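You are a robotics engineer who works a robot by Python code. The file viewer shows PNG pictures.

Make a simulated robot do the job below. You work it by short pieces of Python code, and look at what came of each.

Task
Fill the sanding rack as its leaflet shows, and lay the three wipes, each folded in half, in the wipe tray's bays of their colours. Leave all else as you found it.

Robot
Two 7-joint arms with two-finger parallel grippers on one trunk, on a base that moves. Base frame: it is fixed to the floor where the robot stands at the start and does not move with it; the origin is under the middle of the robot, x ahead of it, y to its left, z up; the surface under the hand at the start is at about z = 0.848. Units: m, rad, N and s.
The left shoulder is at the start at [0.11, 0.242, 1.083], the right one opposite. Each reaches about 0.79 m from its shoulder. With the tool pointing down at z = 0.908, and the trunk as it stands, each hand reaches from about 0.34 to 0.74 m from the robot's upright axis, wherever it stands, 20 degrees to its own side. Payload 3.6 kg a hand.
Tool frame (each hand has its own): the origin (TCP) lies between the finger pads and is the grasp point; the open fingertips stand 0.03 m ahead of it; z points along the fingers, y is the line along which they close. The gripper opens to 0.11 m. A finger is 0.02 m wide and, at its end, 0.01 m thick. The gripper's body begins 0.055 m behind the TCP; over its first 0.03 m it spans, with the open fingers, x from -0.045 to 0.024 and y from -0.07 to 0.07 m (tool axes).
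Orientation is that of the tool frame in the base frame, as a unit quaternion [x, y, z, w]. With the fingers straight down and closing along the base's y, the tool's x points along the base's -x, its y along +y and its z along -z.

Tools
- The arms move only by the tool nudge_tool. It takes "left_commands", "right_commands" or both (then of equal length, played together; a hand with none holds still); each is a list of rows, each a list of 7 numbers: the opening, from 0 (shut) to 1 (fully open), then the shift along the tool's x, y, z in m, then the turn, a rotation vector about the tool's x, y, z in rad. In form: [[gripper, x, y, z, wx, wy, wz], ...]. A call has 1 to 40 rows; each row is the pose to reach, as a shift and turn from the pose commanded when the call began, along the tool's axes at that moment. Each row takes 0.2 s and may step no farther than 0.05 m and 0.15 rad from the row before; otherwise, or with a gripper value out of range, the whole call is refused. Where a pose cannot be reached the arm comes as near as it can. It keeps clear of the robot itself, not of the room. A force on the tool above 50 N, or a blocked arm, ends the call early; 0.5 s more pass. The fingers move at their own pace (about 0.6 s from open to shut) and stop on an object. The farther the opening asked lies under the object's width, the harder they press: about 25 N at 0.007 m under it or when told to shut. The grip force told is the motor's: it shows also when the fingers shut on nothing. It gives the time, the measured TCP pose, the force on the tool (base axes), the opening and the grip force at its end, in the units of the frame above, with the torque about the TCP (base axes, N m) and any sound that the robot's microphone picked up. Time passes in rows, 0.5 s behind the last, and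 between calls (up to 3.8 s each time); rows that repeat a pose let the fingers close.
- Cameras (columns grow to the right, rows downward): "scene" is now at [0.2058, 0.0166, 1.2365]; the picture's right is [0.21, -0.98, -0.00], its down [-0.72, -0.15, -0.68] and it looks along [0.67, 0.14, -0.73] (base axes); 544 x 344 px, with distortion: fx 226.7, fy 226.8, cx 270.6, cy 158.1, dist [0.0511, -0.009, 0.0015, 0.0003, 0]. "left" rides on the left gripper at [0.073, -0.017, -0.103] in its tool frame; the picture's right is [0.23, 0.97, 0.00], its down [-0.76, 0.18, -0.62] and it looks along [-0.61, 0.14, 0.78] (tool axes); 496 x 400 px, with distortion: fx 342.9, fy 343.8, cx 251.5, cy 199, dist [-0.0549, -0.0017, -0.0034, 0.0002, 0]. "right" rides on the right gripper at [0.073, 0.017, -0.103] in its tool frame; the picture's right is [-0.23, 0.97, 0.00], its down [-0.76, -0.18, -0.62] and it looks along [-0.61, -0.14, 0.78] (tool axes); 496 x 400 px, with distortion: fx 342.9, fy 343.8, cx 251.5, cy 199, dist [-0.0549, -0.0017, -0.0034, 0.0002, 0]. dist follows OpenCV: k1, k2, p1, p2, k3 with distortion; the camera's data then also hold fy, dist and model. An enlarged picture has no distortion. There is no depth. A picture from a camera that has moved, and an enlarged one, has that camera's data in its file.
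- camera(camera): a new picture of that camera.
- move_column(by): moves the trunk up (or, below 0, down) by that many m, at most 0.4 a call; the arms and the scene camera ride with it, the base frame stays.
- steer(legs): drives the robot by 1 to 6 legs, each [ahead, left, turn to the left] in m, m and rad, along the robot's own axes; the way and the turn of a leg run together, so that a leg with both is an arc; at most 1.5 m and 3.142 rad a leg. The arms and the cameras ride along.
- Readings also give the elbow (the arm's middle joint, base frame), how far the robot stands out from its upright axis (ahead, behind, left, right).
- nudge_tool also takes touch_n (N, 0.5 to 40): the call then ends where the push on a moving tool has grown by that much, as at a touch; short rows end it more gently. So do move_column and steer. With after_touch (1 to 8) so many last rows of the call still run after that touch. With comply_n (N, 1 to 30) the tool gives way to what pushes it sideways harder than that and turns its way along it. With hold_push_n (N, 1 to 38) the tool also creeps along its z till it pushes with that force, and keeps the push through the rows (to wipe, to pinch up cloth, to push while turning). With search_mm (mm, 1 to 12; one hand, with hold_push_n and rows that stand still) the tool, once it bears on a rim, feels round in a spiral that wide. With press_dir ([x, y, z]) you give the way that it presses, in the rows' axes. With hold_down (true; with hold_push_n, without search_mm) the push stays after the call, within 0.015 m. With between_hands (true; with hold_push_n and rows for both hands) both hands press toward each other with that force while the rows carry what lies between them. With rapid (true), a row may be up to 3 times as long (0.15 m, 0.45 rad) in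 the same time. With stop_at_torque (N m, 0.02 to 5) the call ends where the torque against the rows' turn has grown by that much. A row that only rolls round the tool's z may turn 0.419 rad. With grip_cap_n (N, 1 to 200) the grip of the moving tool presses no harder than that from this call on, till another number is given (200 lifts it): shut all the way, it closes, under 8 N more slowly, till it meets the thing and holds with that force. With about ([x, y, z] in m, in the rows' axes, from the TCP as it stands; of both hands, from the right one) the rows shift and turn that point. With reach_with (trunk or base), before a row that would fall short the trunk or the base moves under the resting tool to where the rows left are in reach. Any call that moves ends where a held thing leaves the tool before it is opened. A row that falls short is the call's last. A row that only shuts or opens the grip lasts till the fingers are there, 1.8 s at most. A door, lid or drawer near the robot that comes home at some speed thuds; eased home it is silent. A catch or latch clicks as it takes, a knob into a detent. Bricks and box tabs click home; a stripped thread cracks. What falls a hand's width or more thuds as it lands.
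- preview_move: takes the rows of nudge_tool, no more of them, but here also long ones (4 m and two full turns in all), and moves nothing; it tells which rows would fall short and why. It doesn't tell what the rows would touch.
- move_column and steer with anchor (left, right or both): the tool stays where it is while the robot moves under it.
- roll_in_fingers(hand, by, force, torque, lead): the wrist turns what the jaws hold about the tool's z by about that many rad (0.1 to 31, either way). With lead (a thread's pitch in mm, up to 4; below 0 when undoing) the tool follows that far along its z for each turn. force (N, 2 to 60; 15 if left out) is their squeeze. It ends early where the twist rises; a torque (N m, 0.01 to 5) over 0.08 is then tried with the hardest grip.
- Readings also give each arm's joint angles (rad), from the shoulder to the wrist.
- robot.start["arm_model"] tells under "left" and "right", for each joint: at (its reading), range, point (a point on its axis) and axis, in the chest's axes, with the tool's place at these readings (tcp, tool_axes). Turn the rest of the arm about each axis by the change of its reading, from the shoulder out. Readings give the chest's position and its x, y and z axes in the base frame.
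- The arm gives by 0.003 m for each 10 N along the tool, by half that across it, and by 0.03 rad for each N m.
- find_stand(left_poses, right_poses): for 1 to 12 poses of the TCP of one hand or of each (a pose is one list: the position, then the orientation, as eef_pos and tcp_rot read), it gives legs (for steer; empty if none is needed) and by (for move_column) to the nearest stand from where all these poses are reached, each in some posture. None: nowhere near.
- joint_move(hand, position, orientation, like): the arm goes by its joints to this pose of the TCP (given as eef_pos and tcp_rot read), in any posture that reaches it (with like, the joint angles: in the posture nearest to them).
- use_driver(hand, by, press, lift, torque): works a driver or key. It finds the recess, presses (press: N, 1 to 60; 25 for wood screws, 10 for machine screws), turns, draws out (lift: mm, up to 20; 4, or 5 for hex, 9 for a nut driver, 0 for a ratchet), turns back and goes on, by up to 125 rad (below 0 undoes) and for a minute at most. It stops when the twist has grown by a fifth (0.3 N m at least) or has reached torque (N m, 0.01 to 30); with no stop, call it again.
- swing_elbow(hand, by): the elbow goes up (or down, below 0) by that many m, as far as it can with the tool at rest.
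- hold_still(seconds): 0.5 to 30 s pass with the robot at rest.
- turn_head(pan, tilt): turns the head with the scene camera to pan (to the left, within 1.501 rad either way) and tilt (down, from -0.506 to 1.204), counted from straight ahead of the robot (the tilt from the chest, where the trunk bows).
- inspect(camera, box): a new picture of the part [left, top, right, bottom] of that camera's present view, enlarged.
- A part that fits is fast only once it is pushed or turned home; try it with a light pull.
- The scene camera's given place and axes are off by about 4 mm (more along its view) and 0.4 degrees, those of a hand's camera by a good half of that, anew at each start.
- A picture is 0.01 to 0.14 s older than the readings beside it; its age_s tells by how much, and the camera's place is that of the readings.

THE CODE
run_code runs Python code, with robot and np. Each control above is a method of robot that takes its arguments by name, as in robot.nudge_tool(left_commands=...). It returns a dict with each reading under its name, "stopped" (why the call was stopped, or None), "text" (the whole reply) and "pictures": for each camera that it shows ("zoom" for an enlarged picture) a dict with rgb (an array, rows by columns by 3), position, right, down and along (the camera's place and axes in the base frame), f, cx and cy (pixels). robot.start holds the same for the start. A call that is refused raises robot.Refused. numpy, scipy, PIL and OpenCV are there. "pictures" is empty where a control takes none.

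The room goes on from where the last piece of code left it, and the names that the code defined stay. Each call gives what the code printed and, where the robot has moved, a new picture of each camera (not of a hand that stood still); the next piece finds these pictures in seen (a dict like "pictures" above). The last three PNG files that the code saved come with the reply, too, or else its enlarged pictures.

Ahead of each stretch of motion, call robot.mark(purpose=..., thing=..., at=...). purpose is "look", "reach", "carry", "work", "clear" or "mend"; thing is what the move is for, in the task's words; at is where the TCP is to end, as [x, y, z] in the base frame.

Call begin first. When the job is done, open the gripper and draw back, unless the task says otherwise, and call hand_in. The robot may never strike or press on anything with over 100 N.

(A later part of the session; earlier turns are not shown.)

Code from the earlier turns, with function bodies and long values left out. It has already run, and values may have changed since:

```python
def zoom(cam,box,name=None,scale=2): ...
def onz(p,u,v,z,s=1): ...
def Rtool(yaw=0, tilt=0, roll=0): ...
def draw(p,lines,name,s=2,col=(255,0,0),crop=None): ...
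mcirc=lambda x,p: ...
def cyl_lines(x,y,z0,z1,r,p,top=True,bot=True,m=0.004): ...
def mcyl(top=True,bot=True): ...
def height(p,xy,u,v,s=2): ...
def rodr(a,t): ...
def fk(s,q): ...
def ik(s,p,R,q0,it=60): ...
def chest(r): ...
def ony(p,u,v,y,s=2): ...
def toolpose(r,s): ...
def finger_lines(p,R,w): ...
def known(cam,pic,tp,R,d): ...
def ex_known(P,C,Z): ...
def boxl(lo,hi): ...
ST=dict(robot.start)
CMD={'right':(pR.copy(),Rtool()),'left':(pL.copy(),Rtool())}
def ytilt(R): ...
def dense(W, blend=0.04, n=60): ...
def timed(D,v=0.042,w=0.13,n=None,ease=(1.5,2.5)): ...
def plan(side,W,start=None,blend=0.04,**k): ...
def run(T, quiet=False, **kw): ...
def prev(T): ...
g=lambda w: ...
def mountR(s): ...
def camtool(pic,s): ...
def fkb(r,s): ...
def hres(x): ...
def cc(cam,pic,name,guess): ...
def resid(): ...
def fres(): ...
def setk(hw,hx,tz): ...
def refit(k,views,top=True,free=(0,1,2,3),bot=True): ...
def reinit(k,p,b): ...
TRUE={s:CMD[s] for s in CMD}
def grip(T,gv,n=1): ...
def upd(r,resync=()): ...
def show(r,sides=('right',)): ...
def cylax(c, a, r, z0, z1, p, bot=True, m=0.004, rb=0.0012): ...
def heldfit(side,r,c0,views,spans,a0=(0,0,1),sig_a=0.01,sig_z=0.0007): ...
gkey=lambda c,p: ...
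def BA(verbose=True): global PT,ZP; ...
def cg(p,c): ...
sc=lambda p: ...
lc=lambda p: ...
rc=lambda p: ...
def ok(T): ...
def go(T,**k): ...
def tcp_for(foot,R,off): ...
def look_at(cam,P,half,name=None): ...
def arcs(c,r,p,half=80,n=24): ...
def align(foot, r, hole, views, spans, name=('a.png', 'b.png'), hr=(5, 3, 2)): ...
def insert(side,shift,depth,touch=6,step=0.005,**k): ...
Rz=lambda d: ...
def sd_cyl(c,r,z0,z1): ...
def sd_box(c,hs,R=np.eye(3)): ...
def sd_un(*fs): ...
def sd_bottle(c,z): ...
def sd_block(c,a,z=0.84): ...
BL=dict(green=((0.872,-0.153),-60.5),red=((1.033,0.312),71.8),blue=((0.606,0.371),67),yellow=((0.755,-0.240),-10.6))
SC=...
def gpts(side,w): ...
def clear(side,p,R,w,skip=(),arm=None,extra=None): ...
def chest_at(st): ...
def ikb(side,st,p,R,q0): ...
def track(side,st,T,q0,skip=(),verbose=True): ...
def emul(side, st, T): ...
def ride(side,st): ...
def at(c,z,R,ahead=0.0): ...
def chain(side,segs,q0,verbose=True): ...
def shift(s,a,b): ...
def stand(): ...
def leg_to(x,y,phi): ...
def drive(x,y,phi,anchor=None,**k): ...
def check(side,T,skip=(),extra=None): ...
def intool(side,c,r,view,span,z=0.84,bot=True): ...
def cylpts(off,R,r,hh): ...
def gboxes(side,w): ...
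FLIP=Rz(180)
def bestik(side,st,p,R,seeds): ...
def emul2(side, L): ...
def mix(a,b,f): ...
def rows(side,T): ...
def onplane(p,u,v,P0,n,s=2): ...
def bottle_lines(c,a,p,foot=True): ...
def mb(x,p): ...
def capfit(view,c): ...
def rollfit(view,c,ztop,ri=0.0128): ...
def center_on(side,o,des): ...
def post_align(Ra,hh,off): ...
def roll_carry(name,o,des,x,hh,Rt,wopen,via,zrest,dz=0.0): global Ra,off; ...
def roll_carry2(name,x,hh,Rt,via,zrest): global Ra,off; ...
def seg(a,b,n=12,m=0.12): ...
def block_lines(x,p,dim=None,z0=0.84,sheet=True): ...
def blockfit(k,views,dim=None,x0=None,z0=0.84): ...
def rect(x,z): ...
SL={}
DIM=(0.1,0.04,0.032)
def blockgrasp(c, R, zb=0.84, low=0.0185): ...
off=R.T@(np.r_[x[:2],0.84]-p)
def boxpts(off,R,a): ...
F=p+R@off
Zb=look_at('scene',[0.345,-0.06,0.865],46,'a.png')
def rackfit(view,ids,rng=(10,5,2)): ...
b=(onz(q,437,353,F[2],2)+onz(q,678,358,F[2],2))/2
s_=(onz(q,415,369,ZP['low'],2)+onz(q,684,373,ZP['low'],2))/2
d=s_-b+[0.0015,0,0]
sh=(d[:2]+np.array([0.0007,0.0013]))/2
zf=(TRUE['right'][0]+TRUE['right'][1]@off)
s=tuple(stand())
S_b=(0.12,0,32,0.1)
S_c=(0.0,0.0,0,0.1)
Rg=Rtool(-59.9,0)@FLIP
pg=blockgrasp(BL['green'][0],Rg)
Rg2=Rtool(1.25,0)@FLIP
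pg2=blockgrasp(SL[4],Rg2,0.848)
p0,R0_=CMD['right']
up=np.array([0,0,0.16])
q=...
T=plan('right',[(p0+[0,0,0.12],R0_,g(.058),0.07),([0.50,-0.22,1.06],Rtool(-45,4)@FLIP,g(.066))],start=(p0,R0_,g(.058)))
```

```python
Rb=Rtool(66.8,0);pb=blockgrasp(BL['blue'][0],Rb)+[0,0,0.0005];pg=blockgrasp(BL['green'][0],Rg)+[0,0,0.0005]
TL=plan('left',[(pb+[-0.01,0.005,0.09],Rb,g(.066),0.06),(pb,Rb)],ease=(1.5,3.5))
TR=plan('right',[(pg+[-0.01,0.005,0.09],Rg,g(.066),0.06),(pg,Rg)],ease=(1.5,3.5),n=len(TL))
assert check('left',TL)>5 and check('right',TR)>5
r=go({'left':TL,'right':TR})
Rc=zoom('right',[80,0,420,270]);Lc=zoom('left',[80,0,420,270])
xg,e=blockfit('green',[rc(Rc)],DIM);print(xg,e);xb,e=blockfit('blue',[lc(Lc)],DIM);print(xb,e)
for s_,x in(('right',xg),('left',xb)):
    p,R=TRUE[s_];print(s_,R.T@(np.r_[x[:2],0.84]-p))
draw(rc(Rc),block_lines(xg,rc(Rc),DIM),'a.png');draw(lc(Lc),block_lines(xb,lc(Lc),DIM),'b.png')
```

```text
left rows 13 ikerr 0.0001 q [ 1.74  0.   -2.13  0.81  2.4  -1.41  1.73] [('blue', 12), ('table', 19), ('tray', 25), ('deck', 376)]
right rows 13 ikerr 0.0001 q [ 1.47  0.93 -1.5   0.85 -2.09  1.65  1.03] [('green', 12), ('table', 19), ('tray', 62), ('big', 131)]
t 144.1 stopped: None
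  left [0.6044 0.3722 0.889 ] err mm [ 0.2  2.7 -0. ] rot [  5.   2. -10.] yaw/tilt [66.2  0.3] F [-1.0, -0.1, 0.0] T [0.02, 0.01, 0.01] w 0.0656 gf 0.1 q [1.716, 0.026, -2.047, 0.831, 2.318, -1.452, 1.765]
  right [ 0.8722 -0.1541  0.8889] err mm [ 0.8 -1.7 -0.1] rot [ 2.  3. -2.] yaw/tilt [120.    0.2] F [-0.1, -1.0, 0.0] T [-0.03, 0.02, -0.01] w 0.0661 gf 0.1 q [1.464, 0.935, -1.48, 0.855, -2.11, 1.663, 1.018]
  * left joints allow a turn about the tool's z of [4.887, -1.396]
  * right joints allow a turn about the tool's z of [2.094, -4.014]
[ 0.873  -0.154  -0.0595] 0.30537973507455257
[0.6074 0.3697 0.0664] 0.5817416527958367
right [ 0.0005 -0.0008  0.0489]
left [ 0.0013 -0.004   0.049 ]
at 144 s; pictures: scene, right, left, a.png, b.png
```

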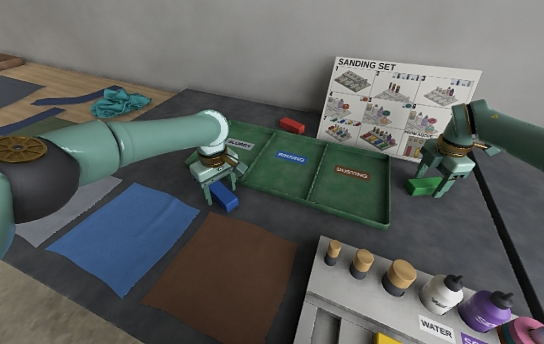

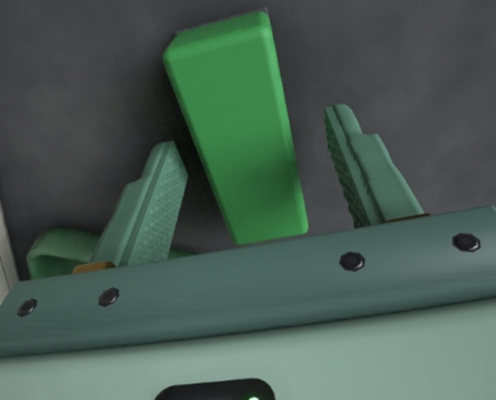

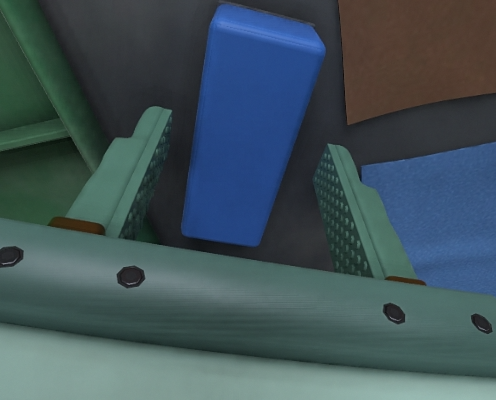

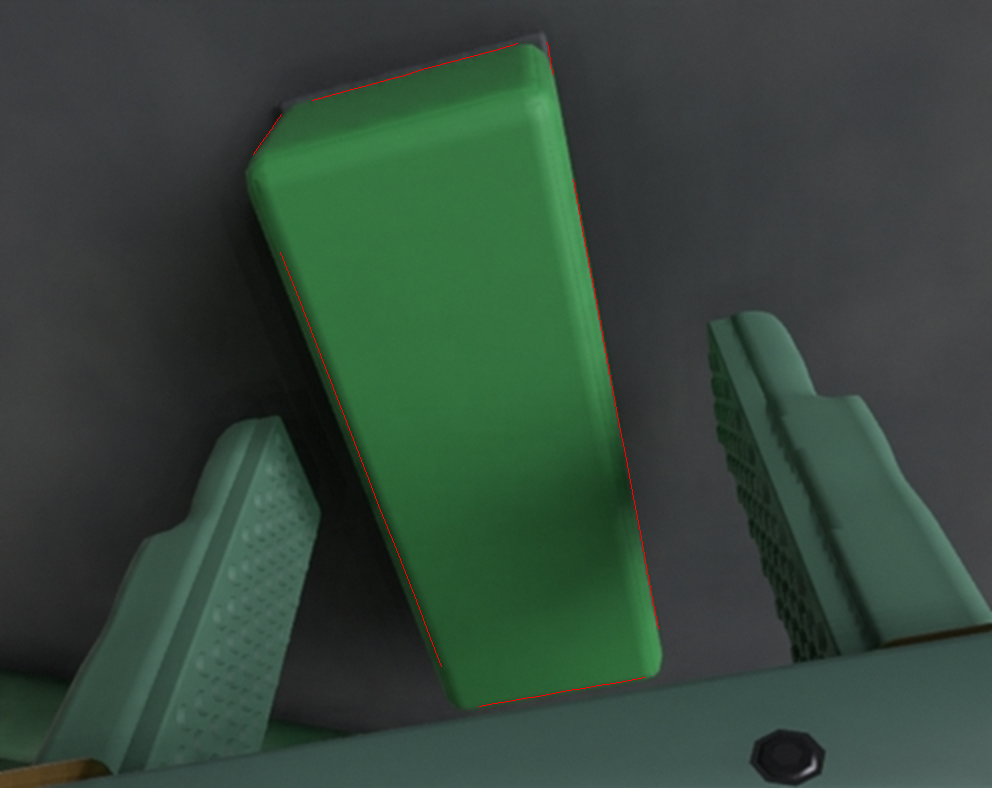

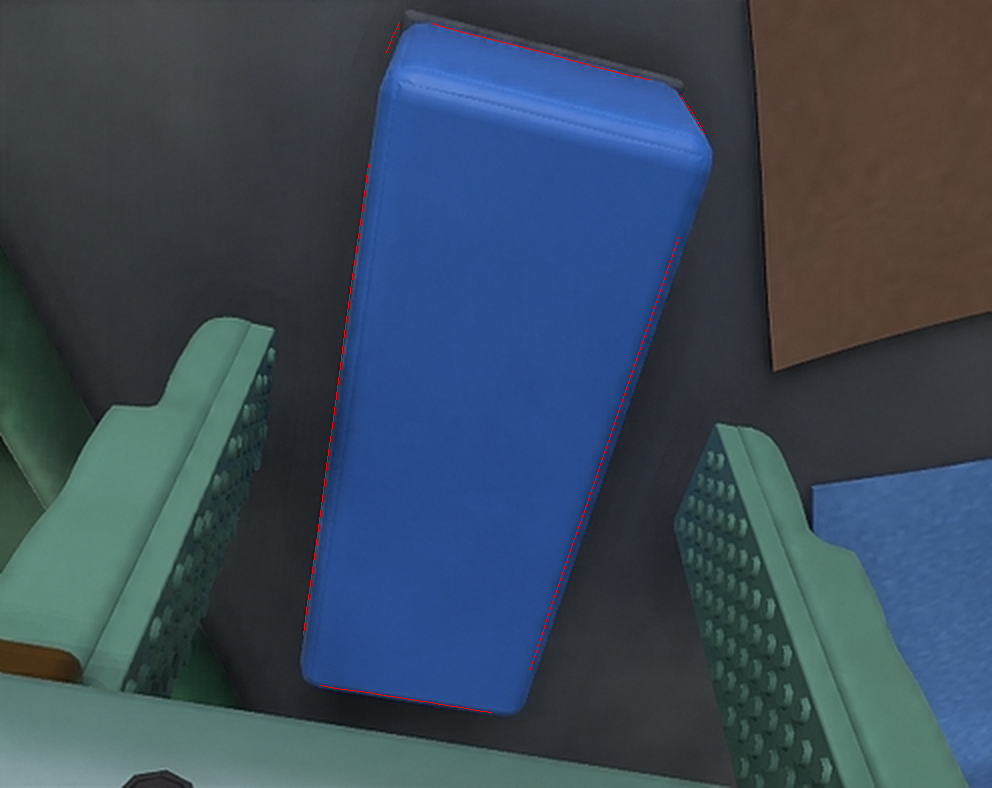

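```python
pr,Rr_=CMD['right'];pl_,Rl_=CMD['left'];pl_=pl_+Rl_[:,1]*(-0.0035);pr=pr+Rr_[:,1]*(-0.001)
r=go({'right':[(pr,Rr_,g(0.055)),(pr,Rr_,0.0)],'left':[(pl_,Rl_,g(0.055)),(pl_,Rl_,0.0)]})
assert all(0.036<r[s_+'_grip_width']<0.042 for s_ in('left','right'))
Rc=zoom('right',[80,0,420,270]);Lc=zoom('left',[80,0,420,270])
xg,e=blockfit('green',[rc(Rc)],DIM,xg);print(xg,e);xb,e=blockfit('blue',[lc(Lc)],DIM,xb);print(xb,e)
OFF={}
for s_,x in(('right',xg),('left',xb)):
    p,R=TRUE[s_];OFF[s_]=R.T@(np.r_[x[:2],0.84]-p);print(s_,OFF[s_],'yaw in hand',x[2]*1000-ytilt(R)[0]);OFF[s_][1]=0
S_c=(0.0,0.0,-6,0.1);s=tuple(stand())
TR=plan('right',[(pr+[-0.02,0.01,0.15],Rtool(-45,0)@FLIP,0,0.08),([0.61,0.02,1.065],Rtool(30,0)@FLIP,0)])
TL=plan('left',[(pl_+[-0.01,0,0.13],Rb,0,0.08),([0.44,0.42,1.05],Rtool(45,0),0)],n=len(TR))
assert check('right',TR[2:],('green',),(boxpts(OFF['right'],Rg,-60),0.04))>10
check('left',TL[2:],('blue',))
robot.mark(purpose='carry',thing='green and blue blocks',at=[0.398,-0.2495,0.897])
r=go({'left':TL,'right':TR})
r=drive(*S_c[:3])
```

```text
t 145.1 stopped: None
  right [ 0.872  -0.1527  0.8897] err mm [-0.2 -0.8  0.7] rot [ 4. -0. -0.] yaw/tilt [120.1   0.2] F [1.1, 2.2, 1.6] T [0.02, -0.01, -0.03] w 0.0392 gf 24.8 q [1.464, 0.937, -1.477, 0.857, -2.11, 1.658, 1.021]
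  left [0.6054 0.3698 0.8874] err mm [-2.   1.7 -1.6] rot [5. 4. 0.] yaw/tilt [66.8  0.4] F [0.5, -0.3, 0.2] T [0.01, -0.03, -0.01] w 0.0392 gf 25.7 q [1.707, 0.009, -2.044, 0.798, 2.325, -1.464, 1.763]
  * left joints allow a turn about the tool's z of [4.887, -1.396]
  * right joints allow a turn about the tool's z of [2.094, -4.014]
[ 0.8714 -0.1532 -0.0591] 0.529021960634413
[0.6058 0.3676 0.0655] 0.6167319326502371
right [0.0003 0.001  0.0497] yaw in hand -179.15841559449203
left [ 0.0021 -0.0015  0.0474] yaw in hand -1.2533080014760145
right rows 14 ikerr 0.0001 q [ 1.9   0.97 -1.55  2.06 -2.09  2.06  0.44] [('tray', 75), ('mid', 78), ('small', 86), ('big', 88)]
left rows 14 ikerr 0.0001 q [ 2.16  0.66 -1.98  1.76  2.39 -1.66  1.72] [('table', 64), ('tray', 69), ('small', 226)]
t 148.8 stopped: None
  left [0.439  0.4205 1.0486] err mm [-1.   0.5 -1.4] rot [ 2. -2.  2.] yaw/tilt [45.1  0.1] F [0.3, -0.5, -0.3] T [0.02, 0.03, -0.01] w 0.0392 gf 24.9 q [2.168, 0.661, -1.995, 1.763, 2.386, -1.648, 1.717]
  right [0.6086 0.0175 1.0656] err mm [-1.4 -2.5  0.6] rot [-1. -3. -1.] yaw/tilt [-150.1    0.2] F [0.2, -0.5, -1.1] T [0.0, -0.01, -0.01] w 0.0392 gf 24.9 q [1.918, 0.977, -1.566, 2.066, -2.087, 2.054, 0.442]
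  * left joints allow a turn about the tool's z of [5.411, -1.571]
  * right joints allow a turn about the tool's z of [2.967, -3.491]
t 151.0 stopped: None
  left [0.5111 0.138  1.0493] err mm [0. 0. 0.] rot [-0.  0.  0.] yaw/tilt [7.1 0.1] F [-0.1, -0.6, -0.8] T [0.01, -0.01, -0.01] w 0.0392 gf 25.0 q [2.168, 0.661, -1.995, 1.765, 2.386, -1.649, 1.719]
  right [ 0.3984 -0.2852  1.0654] err mm [0. 0. 0.] rot [-0.  0. -0.] yaw/tilt [171.9   0.4] F [0.1, 0.3, -0.5] T [0.0, 0.03, -0.01] w 0.0392 gf 24.6 q [1.916, 0.977, -1.566, 2.061, -2.082, 2.054, 0.438]
leg [-0.12   0.029 -0.664] stand [-0.0001  0.0012 -5.889   0.0994] [-0.0014, 0.0021, -0.1] [0.549, 0.291, 0.487, 0.547]
at 151 s; pictures: scene, right, left, 570_zoom.png, 571_zoom.png
```

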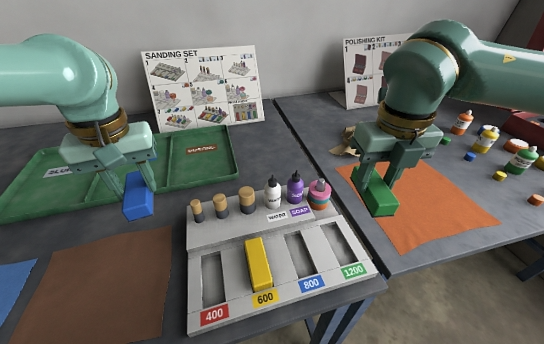

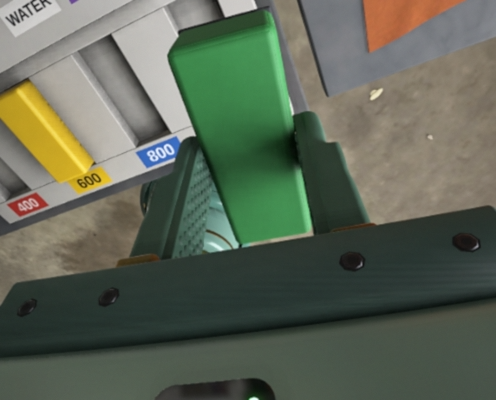

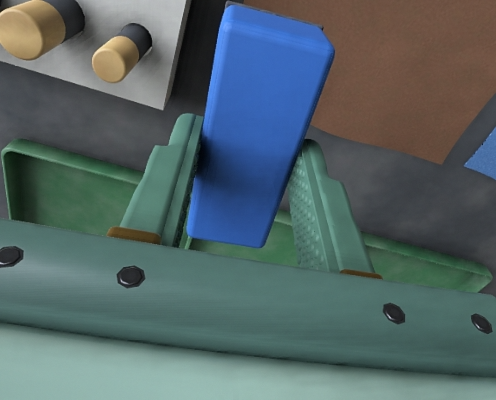

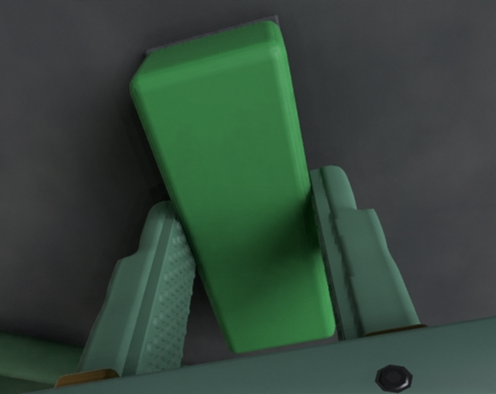

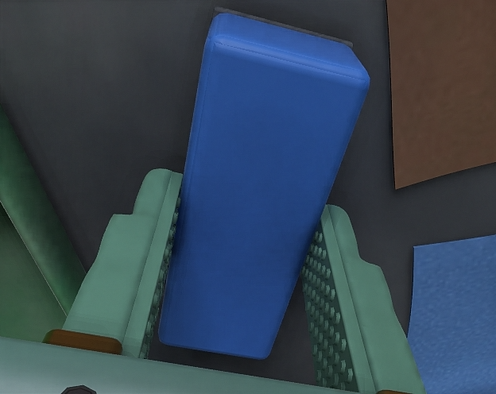

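```python
off=OFF['right'];hov=tcp_for([SL[4][0],SL[4][1],0.8675],Rg2,off)
T=plan('right',[(hov+[0,0,0.06],Rg2,0,0.04),(hov,Rg2,0)],ease=(1.5,3))
assert check('right',T[:-2],('green','table'),(boxpts(off,Rg2,1.25),0.04))>8
robot.mark(purpose='carry',thing='green block',at=list(hov-[0,0,0.02]))
r=go({'right':T})
p,R=TRUE['right'];F=p+R@off;print(F)
Zb=look_at('scene',[0.38,-0.25,0.865],60,'a.png');Rf=zoom('right',[0,0,496,400]);Ra=zoom('right',[80,0,420,270],'b.png')
xr,e,ls,f=rackfit(rc(Rf),(3,));print('rack by hand cam',xr,e,'slot',f(SL[4])[:2],'diff mm',(f(SL[4])[:2]-F[:2])*1000)
draw(rc(Rf),ls+block_lines([F[0],F[1],0.00125],rc(Rf),DIM,F[2]),'c.png')
```

```text
right rows 4 ikerr 0.0 q [ 1.64  0.89 -1.65  2.08 -2.23  1.78  0.53] [('top', 26), ('deck', 32), ('pink', 50), ('teal', 62)]
t 152.5 stopped: None
  right [ 0.3978 -0.2496  0.9174] err mm [ 0.2 -0.1  0.2] rot [ 1. -0.  5.] yaw/tilt [-178.5    0.1] F [-0.4, 0.0, -1.8] T [-0.02, 0.02, 0.02] w 0.0392 gf 24.4 q [1.578, 0.881, -1.662, 2.066, -2.276, 1.728, 0.545]
  * right joints allow a turn about the tool's z of [2.793, -3.84]
[ 0.3981 -0.2495  0.8677]
rack by hand cam [ 0.0016 -0.0008 -0.    ] 0.25896388035343143 slot [ 0.3994 -0.2503] diff mm [ 1.3174 -0.7936]
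at 153 s; pictures: scene, right, a.png, b.png, c.png
```

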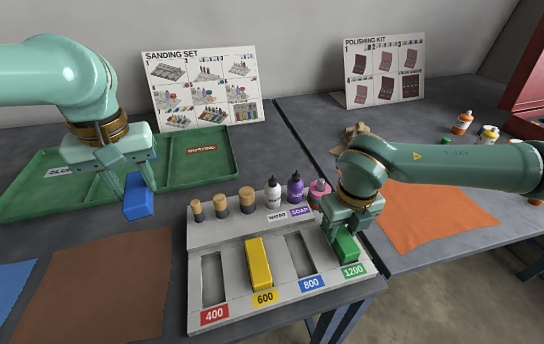

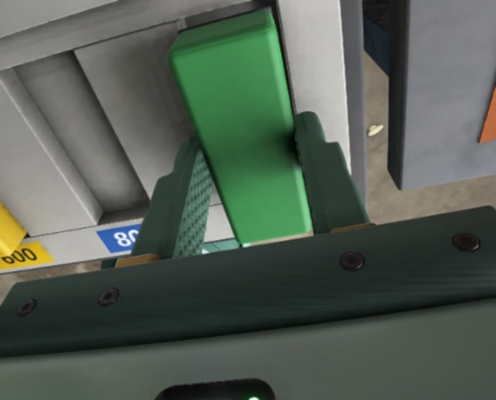

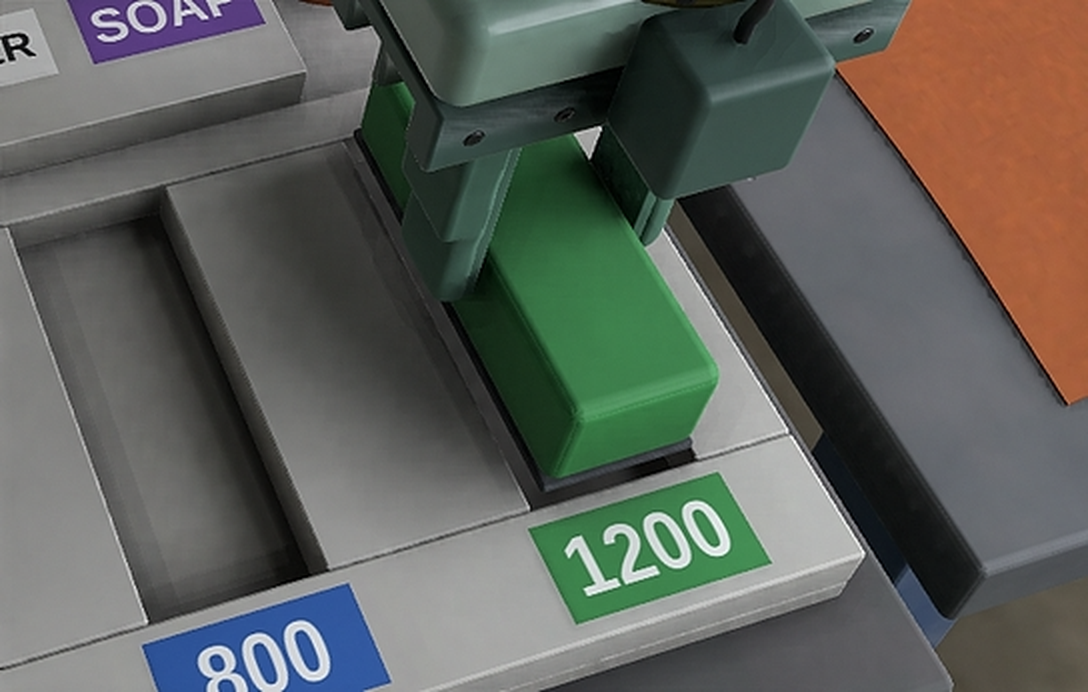

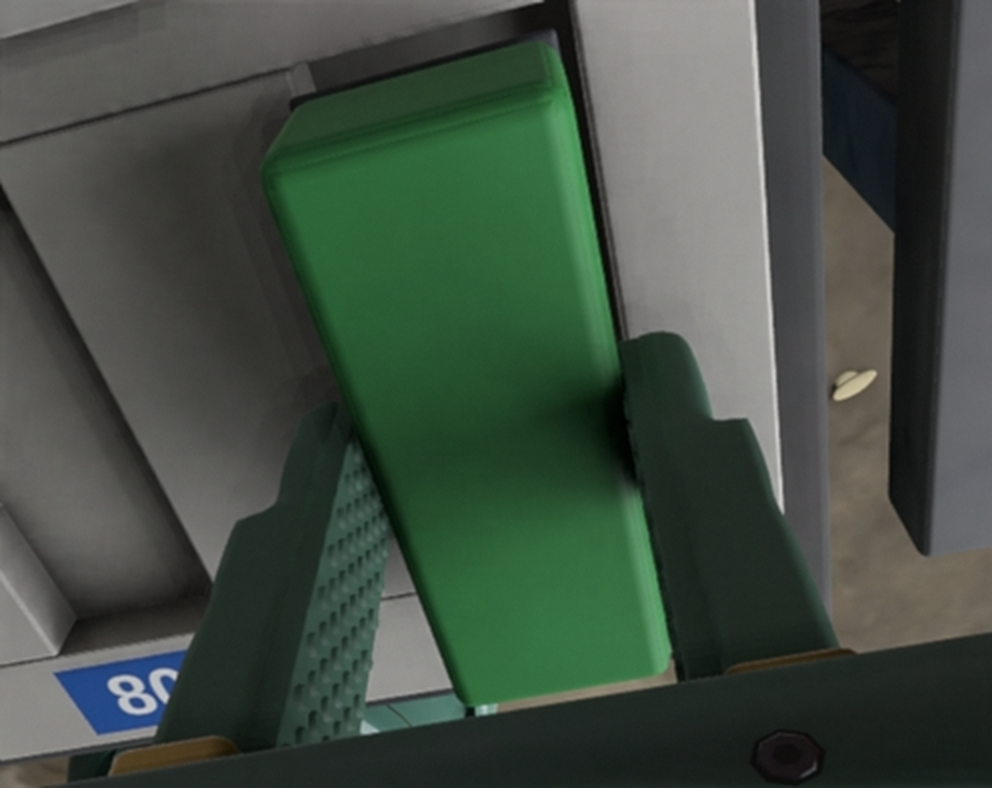

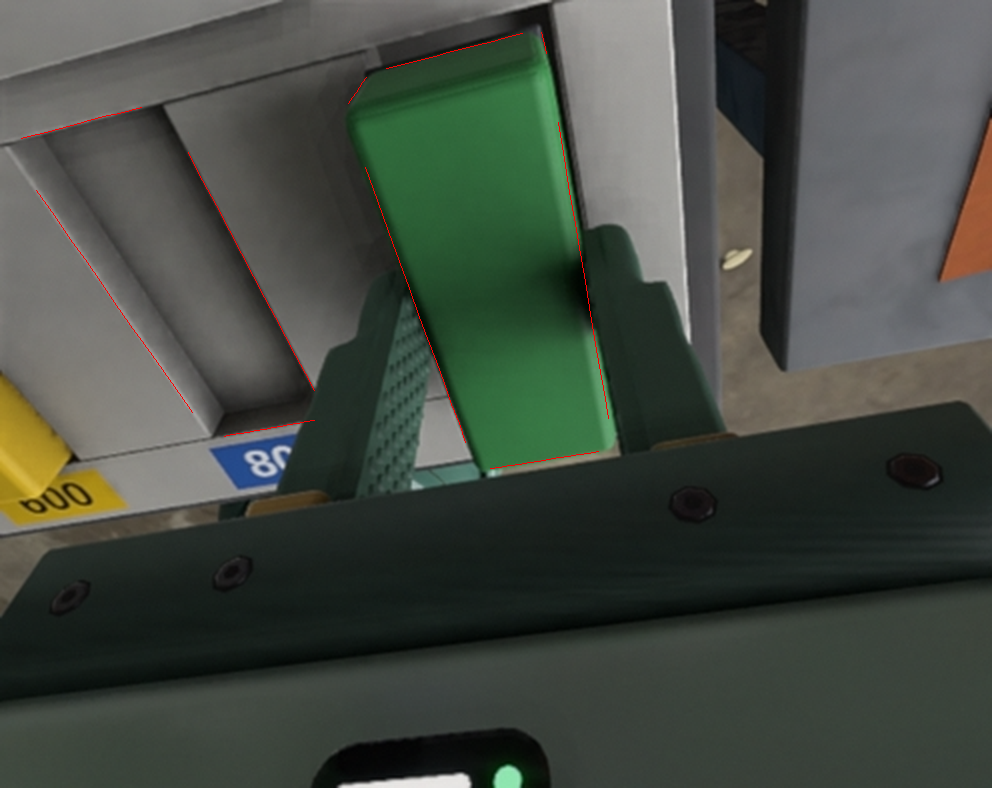

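```python
def cdiff(q,bs,ss,zb,sg):
    b=np.mean([onz(q,*a,zb,2) for a in bs],0);s_=np.mean([onz(q,*a,ZP['low'],2) for a in ss],0);d=s_-b+[0.0015*sg,0,0];print(b,s_,(d[:2]*1000).round(1));return d[:2]
d1=cdiff(sc(Zb),[(546,492),(692,447)],[(530,511),(696,461)],F[2],1)
d2=cdiff(rc(Ra),[(289,105),(557,28)],[(291,66),(571,-4)],F[2],-1)
sh=(d1+d2+np.array([0.0013,-0.0006]))/3;print(sh)
assert np.linalg.norm(sh)<0.003
r=insert('right',sh,F[2]-0.848+0.004,touch=6,step=0.004)
zf=(TRUE['right'][0]+TRUE['right'][1]@off);print(zf)
```

```text
[ 0.3476 -0.2511  0.8677] [ 0.3464 -0.2502  0.8625] [0.3 0.9]
[ 0.4472 -0.2477  0.8677] [ 0.4506 -0.2495  0.8625] [ 1.9 -1.8]
[ 0.0012 -0.0005]
t 154.6 stopped: stopped in row 7 (right hand): the force on the tool changed by as much as was asked; the commanded pose now lies on the row's line, as far along as the tool got
  right [ 0.3979 -0.2505  0.8978] err mm [0. 0. 0.] rot [-0. -0. -0.] yaw/tilt [-178.7    0.1] F [0.2, -0.1, -1.3] T [0.02, -0.01, -0.02] w 0.0392 gf 25.5 q [1.534, 0.873, -1.672, 2.047, -2.304, 1.691, 0.559]
  * right joints allow a turn about the tool's z of [2.793, -3.84]
  * stopped in row 7 (right hand) the force on the tool changed by as much as was asked; the commanded pose now lies on the row's line, as far along as the tool got
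[ 0.3981 -0.2505  0.8481]
at 155 s; pictures: scene, right
```

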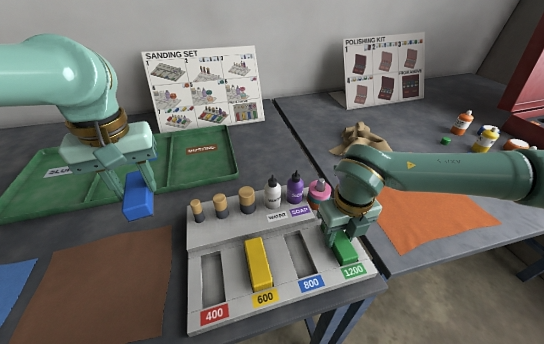

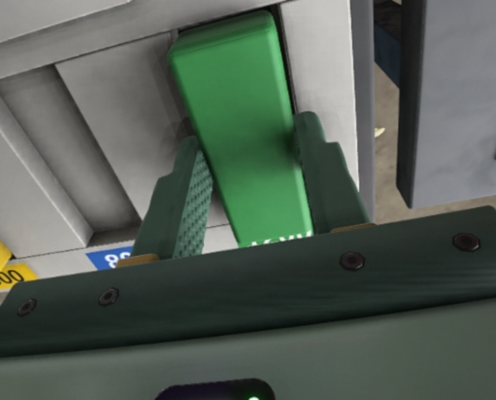

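```python
SC['green']=sd_block(SL[4],1.25,0.848)
p0,R0_=CMD['right']
TR=plan('right',[(p0+[0,-0.005,0.10],R0_,g(.058),0.06),([0.35,-0.52,1.07],Rtool(-60,15)@FLIP,g(.10))],start=(p0,R0_,g(.058)))
off=OFF['left'];Rb2=Rtool(1.25,0);hov=tcp_for([SL[3][0],SL[3][1],0.8675],Rb2,off)
TL=plan('left',[([0.42,-0.02,1.02],Rb2,0,0.08),(hov+[0,0,0.06],Rb2,0,0.04),(hov,Rb2,0)],ease=(5,3),n=len(TR)+3)
assert check('right',TR,('deck',))>3
assert check('left',TL[:-2],('blue','table'),(boxpts(off,Rb2,1.25),0.04))>8
TRp=TR+[TR[-1]]*3;print(min(np.linalg.norm(a[0]-b[0]) for a,b in zip(TRp,TL)))
assert ok({'right':TR,'left':TL+[(hov-[0,0,0.022],Rb2,0)]})
robot.mark(purpose='clear',thing='green block',at=[0.35,-0.52,1.07])
r=go({'right':[(p0,R0_,g(.058))]},quiet=True)
robot.mark(purpose='carry',thing='blue block',at=list(hov-[0,0,0.02]))
r=go({'right':TR,'left':TL})
p,R=TRUE['left'];F=p+R@off;print(F)
Zb=look_at('scene',[0.38,-0.17,0.865],60,'a.png');Lf=zoom('left',[0,0,496,400]);La=zoom('left',[80,0,420,270],'b.png')
draw(lc(Lf),sum([rect(SL[i],ZP['low']) for i in(2,3,4)],[])+block_lines([F[0],F[1],0.00125],lc(Lf),DIM,F[2]),'c.png')
```

```text
right rows 13 ikerr 0.0001 q [ 1.95  1.53 -1.57  2.02 -2.47  2.15  0.65] [('green', 8), ('table', 41), ('top', 57), ('pink', 106)]
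left rows 14 ikerr 0.0001 q [ 1.9  -0.2  -1.97  1.4   2.24 -1.39  2.04] [('top', 20), ('deck', 26), ('mid', 48), ('small', 49)]
0.38724517546581405
t 158.8 stopped: None
  right [ 0.3504 -0.5198  1.0708] err mm [0.4 0.2 0.8] rot [-1. -2.  4.] yaw/tilt [120.2  15.1] F [-0.2, 0.9, -0.3] T [0.01, 0.02, 0.03] w 0.0993 gf 0.0 q [1.876, 1.539, -1.497, 2.035, -2.475, 2.154, 0.649]
  left [ 0.3964 -0.1524  0.9157] err mm [-1.7  2.5  0.8] rot [0. 1. 5.] yaw/tilt [1.6 0. ] F [0.5, 0.8, -0.1] T [0.03, 0.02, 0.02] w 0.0392 gf 25.3 q [1.871, -0.211, -2.0, 1.403, 2.201, -1.358, 2.039]
  * left joints allow a turn about the tool's z of [5.411, -1.222]
  * right joints allow a turn about the tool's z of [2.269, -3.665]
[ 0.3943 -0.1525  0.8683]
at 159 s; pictures: scene, right, left, a.png, b.png, c.png
```

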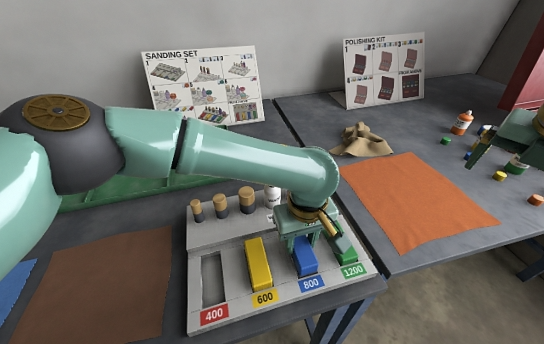

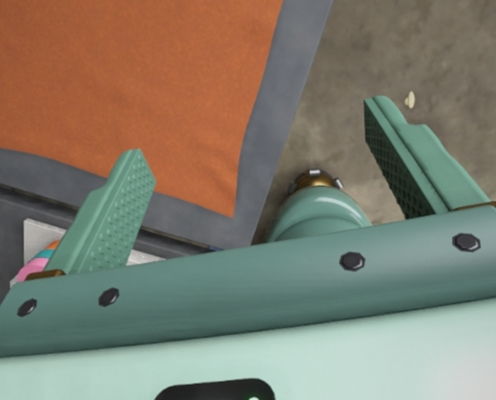

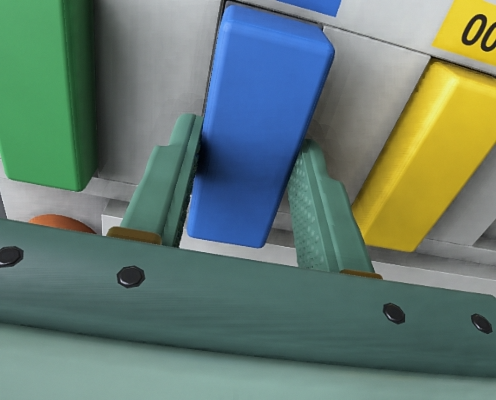

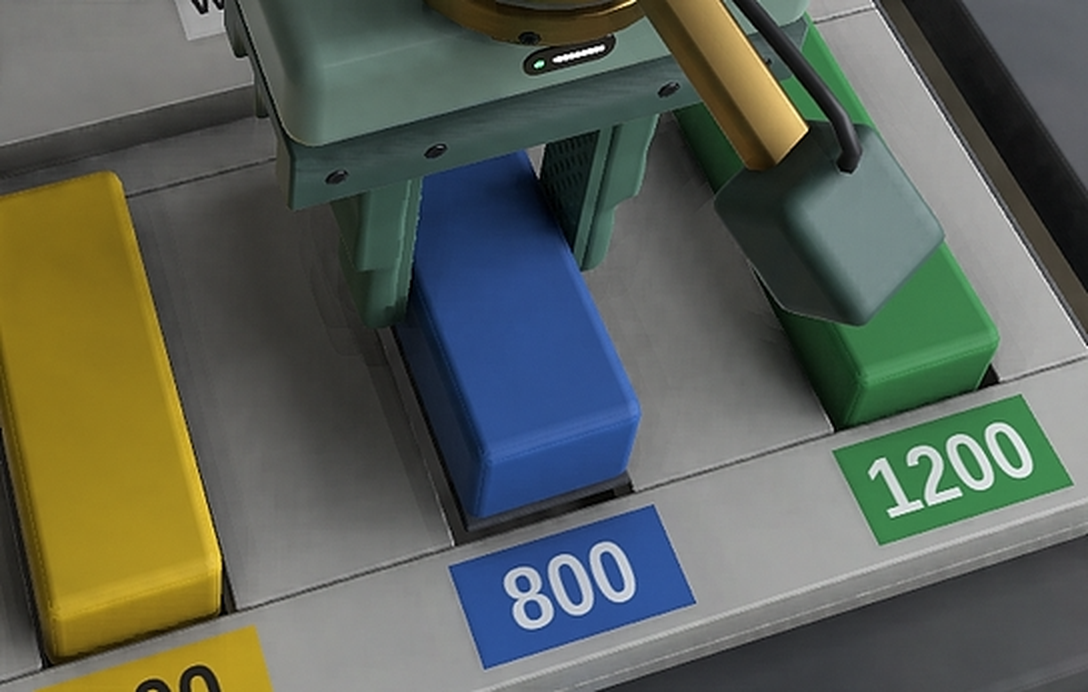

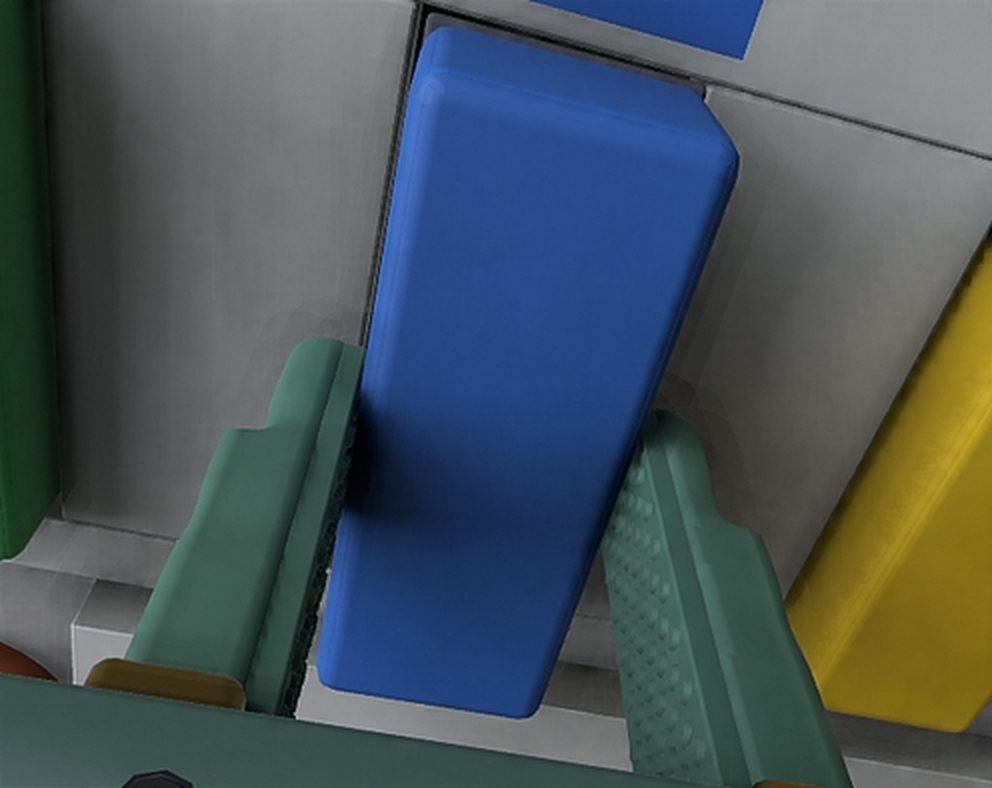

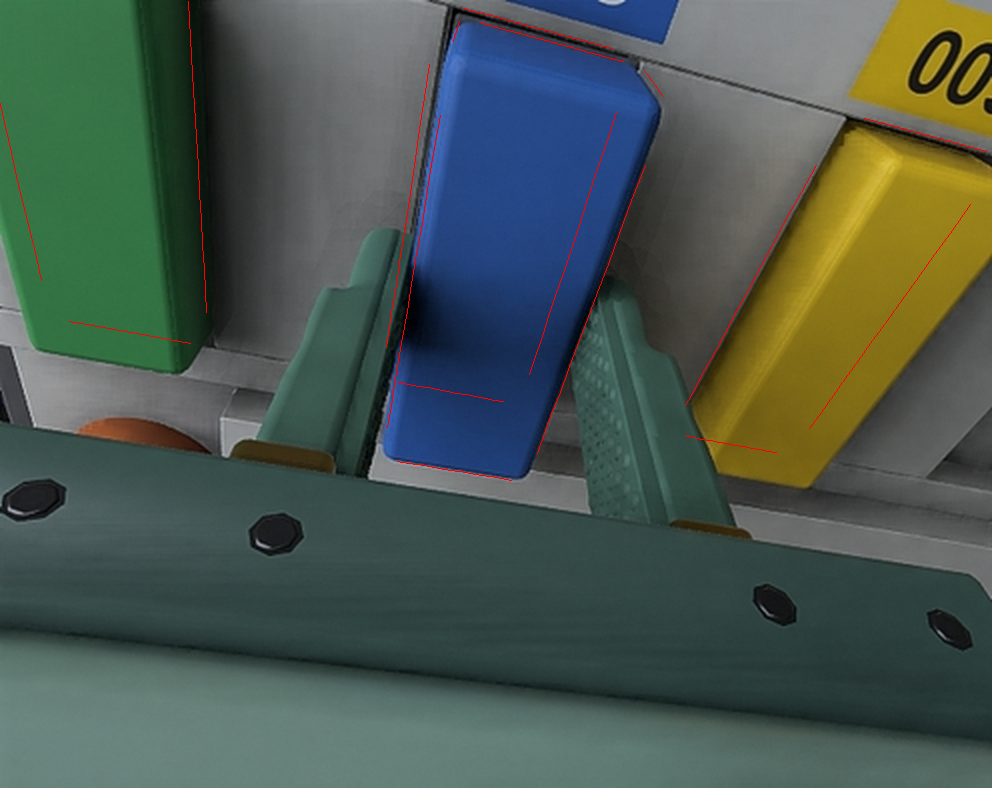

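```python
d1=cdiff(sc(Zb),[(468,531),(629,484)],[(455,545),(634,492)],F[2],1)
d2=cdiff(lc(La),[(428,12),(706,87)],[(415,1),(708,86)],F[2],1)
sh=(d1+d2)/2;print(sh)
assert np.linalg.norm(sh)<0.003
r=insert('left',sh,F[2]-0.848+0.004,touch=6,step=0.004)
zf=(TRUE['left'][0]+TRUE['left'][1]@off);print(zf)
```

```text
[ 0.3445 -0.1561  0.8683] [ 0.3446 -0.1559  0.8625] [1.6 0.2]
[ 0.345  -0.1541  0.8683] [ 0.3453 -0.1544  0.8625] [ 1.8 -0.3]
[ 0.0017 -0.    ]
t 161.1 stopped: stopped in row 8 (left hand): the force on the tool changed by as much as was asked; the commanded pose now lies on the row's line, as far along as the tool got
  left [ 0.3981 -0.1548  0.8965] err mm [0. 0. 0.] rot [-0. -0.  0.] yaw/tilt [1.6 0.1] F [0.5, -1.0, -0.6] T [0.02, -0.06, 0.01] w 0.0392 gf 24.8 q [1.829, -0.218, -2.021, 1.375, 2.162, -1.337, 2.025]
  * left joints allow a turn about the tool's z of [5.236, -1.222]
  * stopped in row 8 (left hand) the force on the tool changed by as much as was asked; the commanded pose now lies on the row's line, as far along as the tool got
[ 0.3959 -0.1548  0.8491]
at 161 s; pictures: scene, left
```

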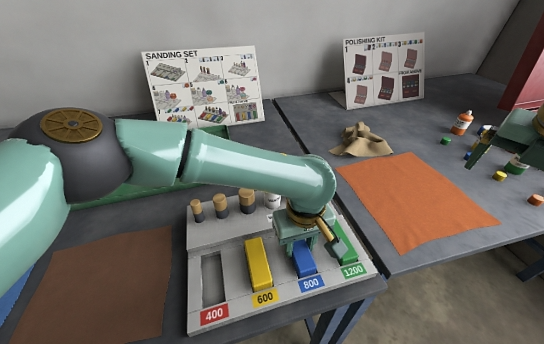

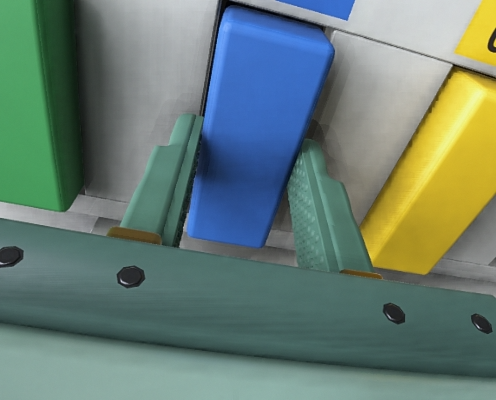

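```python
SC['blue']=sd_block(SL[3],1.25,0.848)
S_d=(0.14,0.385,58,0.1);S_e=(-0.04,0.19,22,0.1)
trd=25;Rr=Rtool(BL['red'][1]-90,trd)@FLIP;prd=blockgrasp(BL['red'][0],Rr,low=0.018);Rr2=Rtool(91.25,trd)@FLIP;prd2=blockgrasp(SL[1],Rr2,0.848,low=0.018)
q,e,A=ikb('right',S_d,prd,Rr,ST['right_joint angles']);print(q,e,clear('right',prd,Rr,0.11,('red',),A))
print(clear('right',prd2,Rr2,0.106,('red',)))
L=[(S_d,prd+[-0.04,0,0.1],Rr),(S_d,prd,Rr),(S_d,prd+[-0.04,0,0.1],Rr),(S_d,[0.75,0.4,1.03],Rtool(45,trd)@FLIP),(S_e,prd2+[0.05,-0.05,0.14],Rtool(60,trd)@FLIP),(S_e,prd2+[0,0,0.1],Rr2),(S_e,prd2,Rr2)]
print(emul2('right',L[:4]))
q=np.array(ST['right_joint angles'])
for st,p,R in L:
    q,e,A=ikb('right',st,p,R,q);print('   ',q.round(2),round(e,3))
p0,R0_=CMD['left']
TL=plan('left',[(p0+[0,0.005,0.11],R0_,g(.058),0.06),([0.44,0.2,1.08],Rtool(-6,0),g(.058))],start=(p0,R0_,g(.058)))
assert check('left',TL,('deck',))>3;assert ok({'left':TL})
robot.mark(purpose='clear',thing='blue block',at=[0.44,0.2,1.08])
r=go({'left':[(p0,R0_,g(.058))]},quiet=True)
r=go({'left':TL})
print(emul2('right',L))
Zy=look_at('scene',[0.44,-0.12,0.865],110,'a.png')
```

```text
[ 1.5656  1.3214 -1.9129  0.8168 -1.9224  1.0668  0.6919] 6.429846488753161e-06 [('table', 18), ('tray', 23), ('leaflet', 46)]
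[('deck', 3), ('top', 3), ('table', 26)]
every row is in reach
    [ 1.82  1.56 -1.75  1.25 -2.38  1.52  0.65] 0.0
    [ 1.57  1.32 -1.92  0.82 -1.92  1.06  0.69] 0.0
    [ 1.96  1.56 -1.89  1.25 -2.38  1.52  0.65] 0.0
    [ 2.01  1.99 -1.71  2.25 -2.28  1.63  0.01] 0.0
    [ 2.03  1.76 -1.75  2.3  -1.92  1.51 -0.57] 0.0
    [ 1.96  1.67 -1.86  2.37 -1.79  1.39 -0.95] 0.0
    [ 1.79  1.59 -2.09  2.28 -1.89  1.   -0.86] 0.0
left rows 13 ikerr 0.0001 q [ 2.29  0.94 -1.97  2.07  2.45 -1.79  1.6 ] [('blue', 8), ('yellow', 34), ('green', 35), ('big', 111)]
t 165.4 stopped: None
  left [0.4407 0.1993 1.0781] err mm [ 0.7 -0.7 -1.9] rot [-0. -6. -8.] yaw/tilt [-6.4  0.3] F [-0.4, 0.4, 0.3] T [0.02, 0.01, 0.01] w 0.0582 gf 0.1 q [2.297, 0.942, -1.977, 2.077, 2.445, -1.784, 1.595]
  * left joints allow a turn about the tool's z of [5.411, -1.745]
every row is in reach
at 165 s; pictures: scene, left, a.png
```

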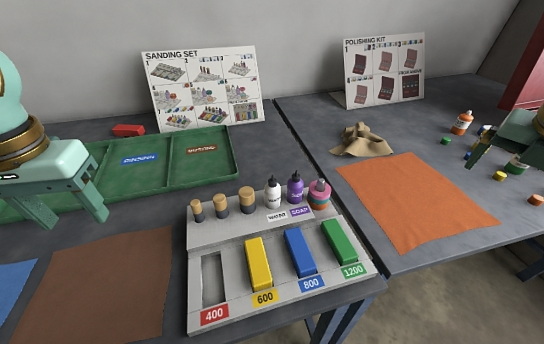

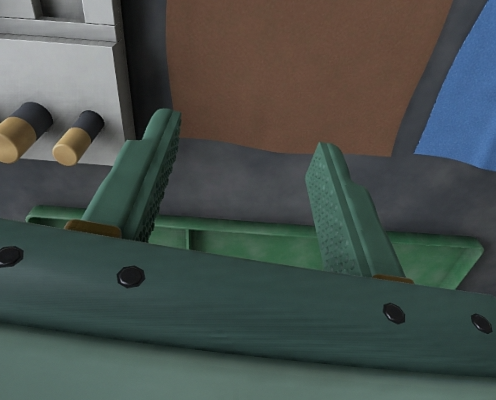

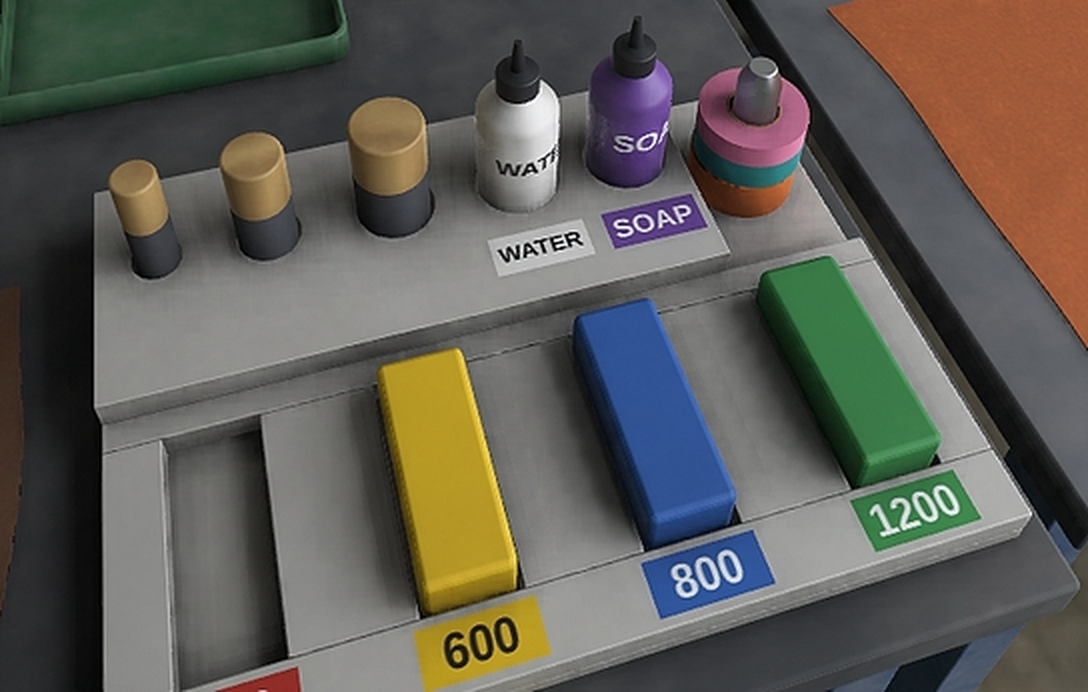

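```python
robot.mark(purpose='reach',thing='red block',at=list(prd))
r=drive(*S_d[:3])
```

```text
t 169.8 stopped: None
  left [0.1581 0.8689 1.0783] err mm [0. 0. 0.] rot [ 0. -0.  0.] yaw/tilt [57.3  0.3] F [-0.5, -0.6, 0.4] T [0.0, 0.02, 0.0] w 0.0582 gf 0.0 q [2.297, 0.942, -1.977, 2.077, 2.445, -1.784, 1.595]
  right [0.7616 0.4693 1.0698] err mm [0. 0. 0.] rot [-0. -0.  0.] yaw/tilt [-176.1   15.1] F [-0.3, -0.1, 0.0] T [0.02, 0.01, -0.02] w 0.0993 gf 0.0 q [1.876, 1.538, -1.497, 2.035, -2.475, 2.154, 0.649]
  * cut short leg 1
leg [0.311 0.298 1.114] stand [ 0.1423  0.3862 57.8118  0.1002] [0.1425, 0.3879, 1.005] [0.473, 0.305, 0.55, 0.616]
at 170 s; pictures: scene, right, left
```

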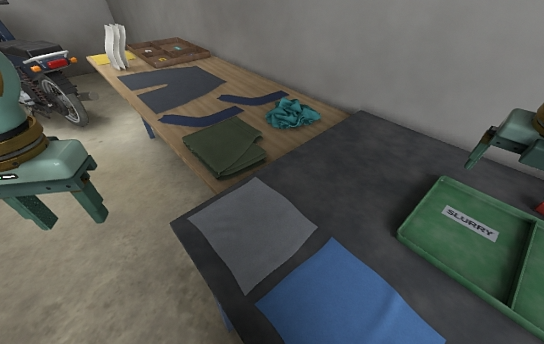

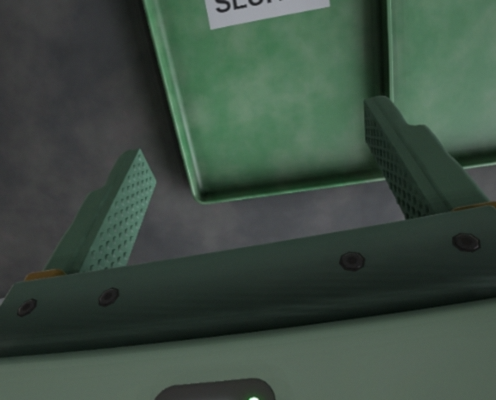

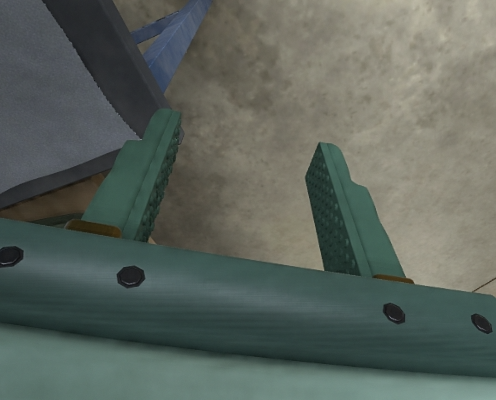

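```python
print(r['text'])
Zgw=zoom('scene',[170,165,390,344],'a.png')
```

```text
t: 169.8
left_eef_pos: [0.1596, 0.8683, 1.0781]
left_tcp_rot: [-0.479, 0.878, 0.001, 0.002]
left_force: [-0.5, -0.6, 0.4]
left_ft_torque: [0.0, 0.02, 0.0]
left_grip_width: 0.0582
left_grip_force: 0.0
left_joint angles: [2.297, 0.942, -1.977, 2.077, 2.445, -1.784, 1.595]
left_elbow: [-0.1303, 0.8501, 1.2886]
right_eef_pos: [0.7622, 0.4688, 1.0695]
right_tcp_rot: [0.991, 0.035, 0.132, -0.005]
right_force: [-0.3, -0.1, 0.0]
right_ft_torque: [0.02, 0.01, -0.02]
right_grip_width: 0.0993
right_grip_force: 0.0
right_joint angles: [1.876, 1.538, -1.497, 2.035, -2.475, 2.154, 0.649]
right_elbow: [0.6706, 0.1867, 1.1921]
trunk travel left (down, up): [-0.3, 0.463]
robot x, y, heading: [0.1425, 0.3879, 1.005]
stands out: [0.473, 0.305, 0.55, 0.616]
chest position: [0.1703, 0.4294, 1.1875]
chest axes: [[0.5268, 0.837, -0.1479], [-0.8463, 0.5327, -0.0002], [0.0787, 0.1253, 0.989]]
head pan, tilt: [-0.15, 0.7]
cut short: leg 1
at 170 s; pictures: a.png
```

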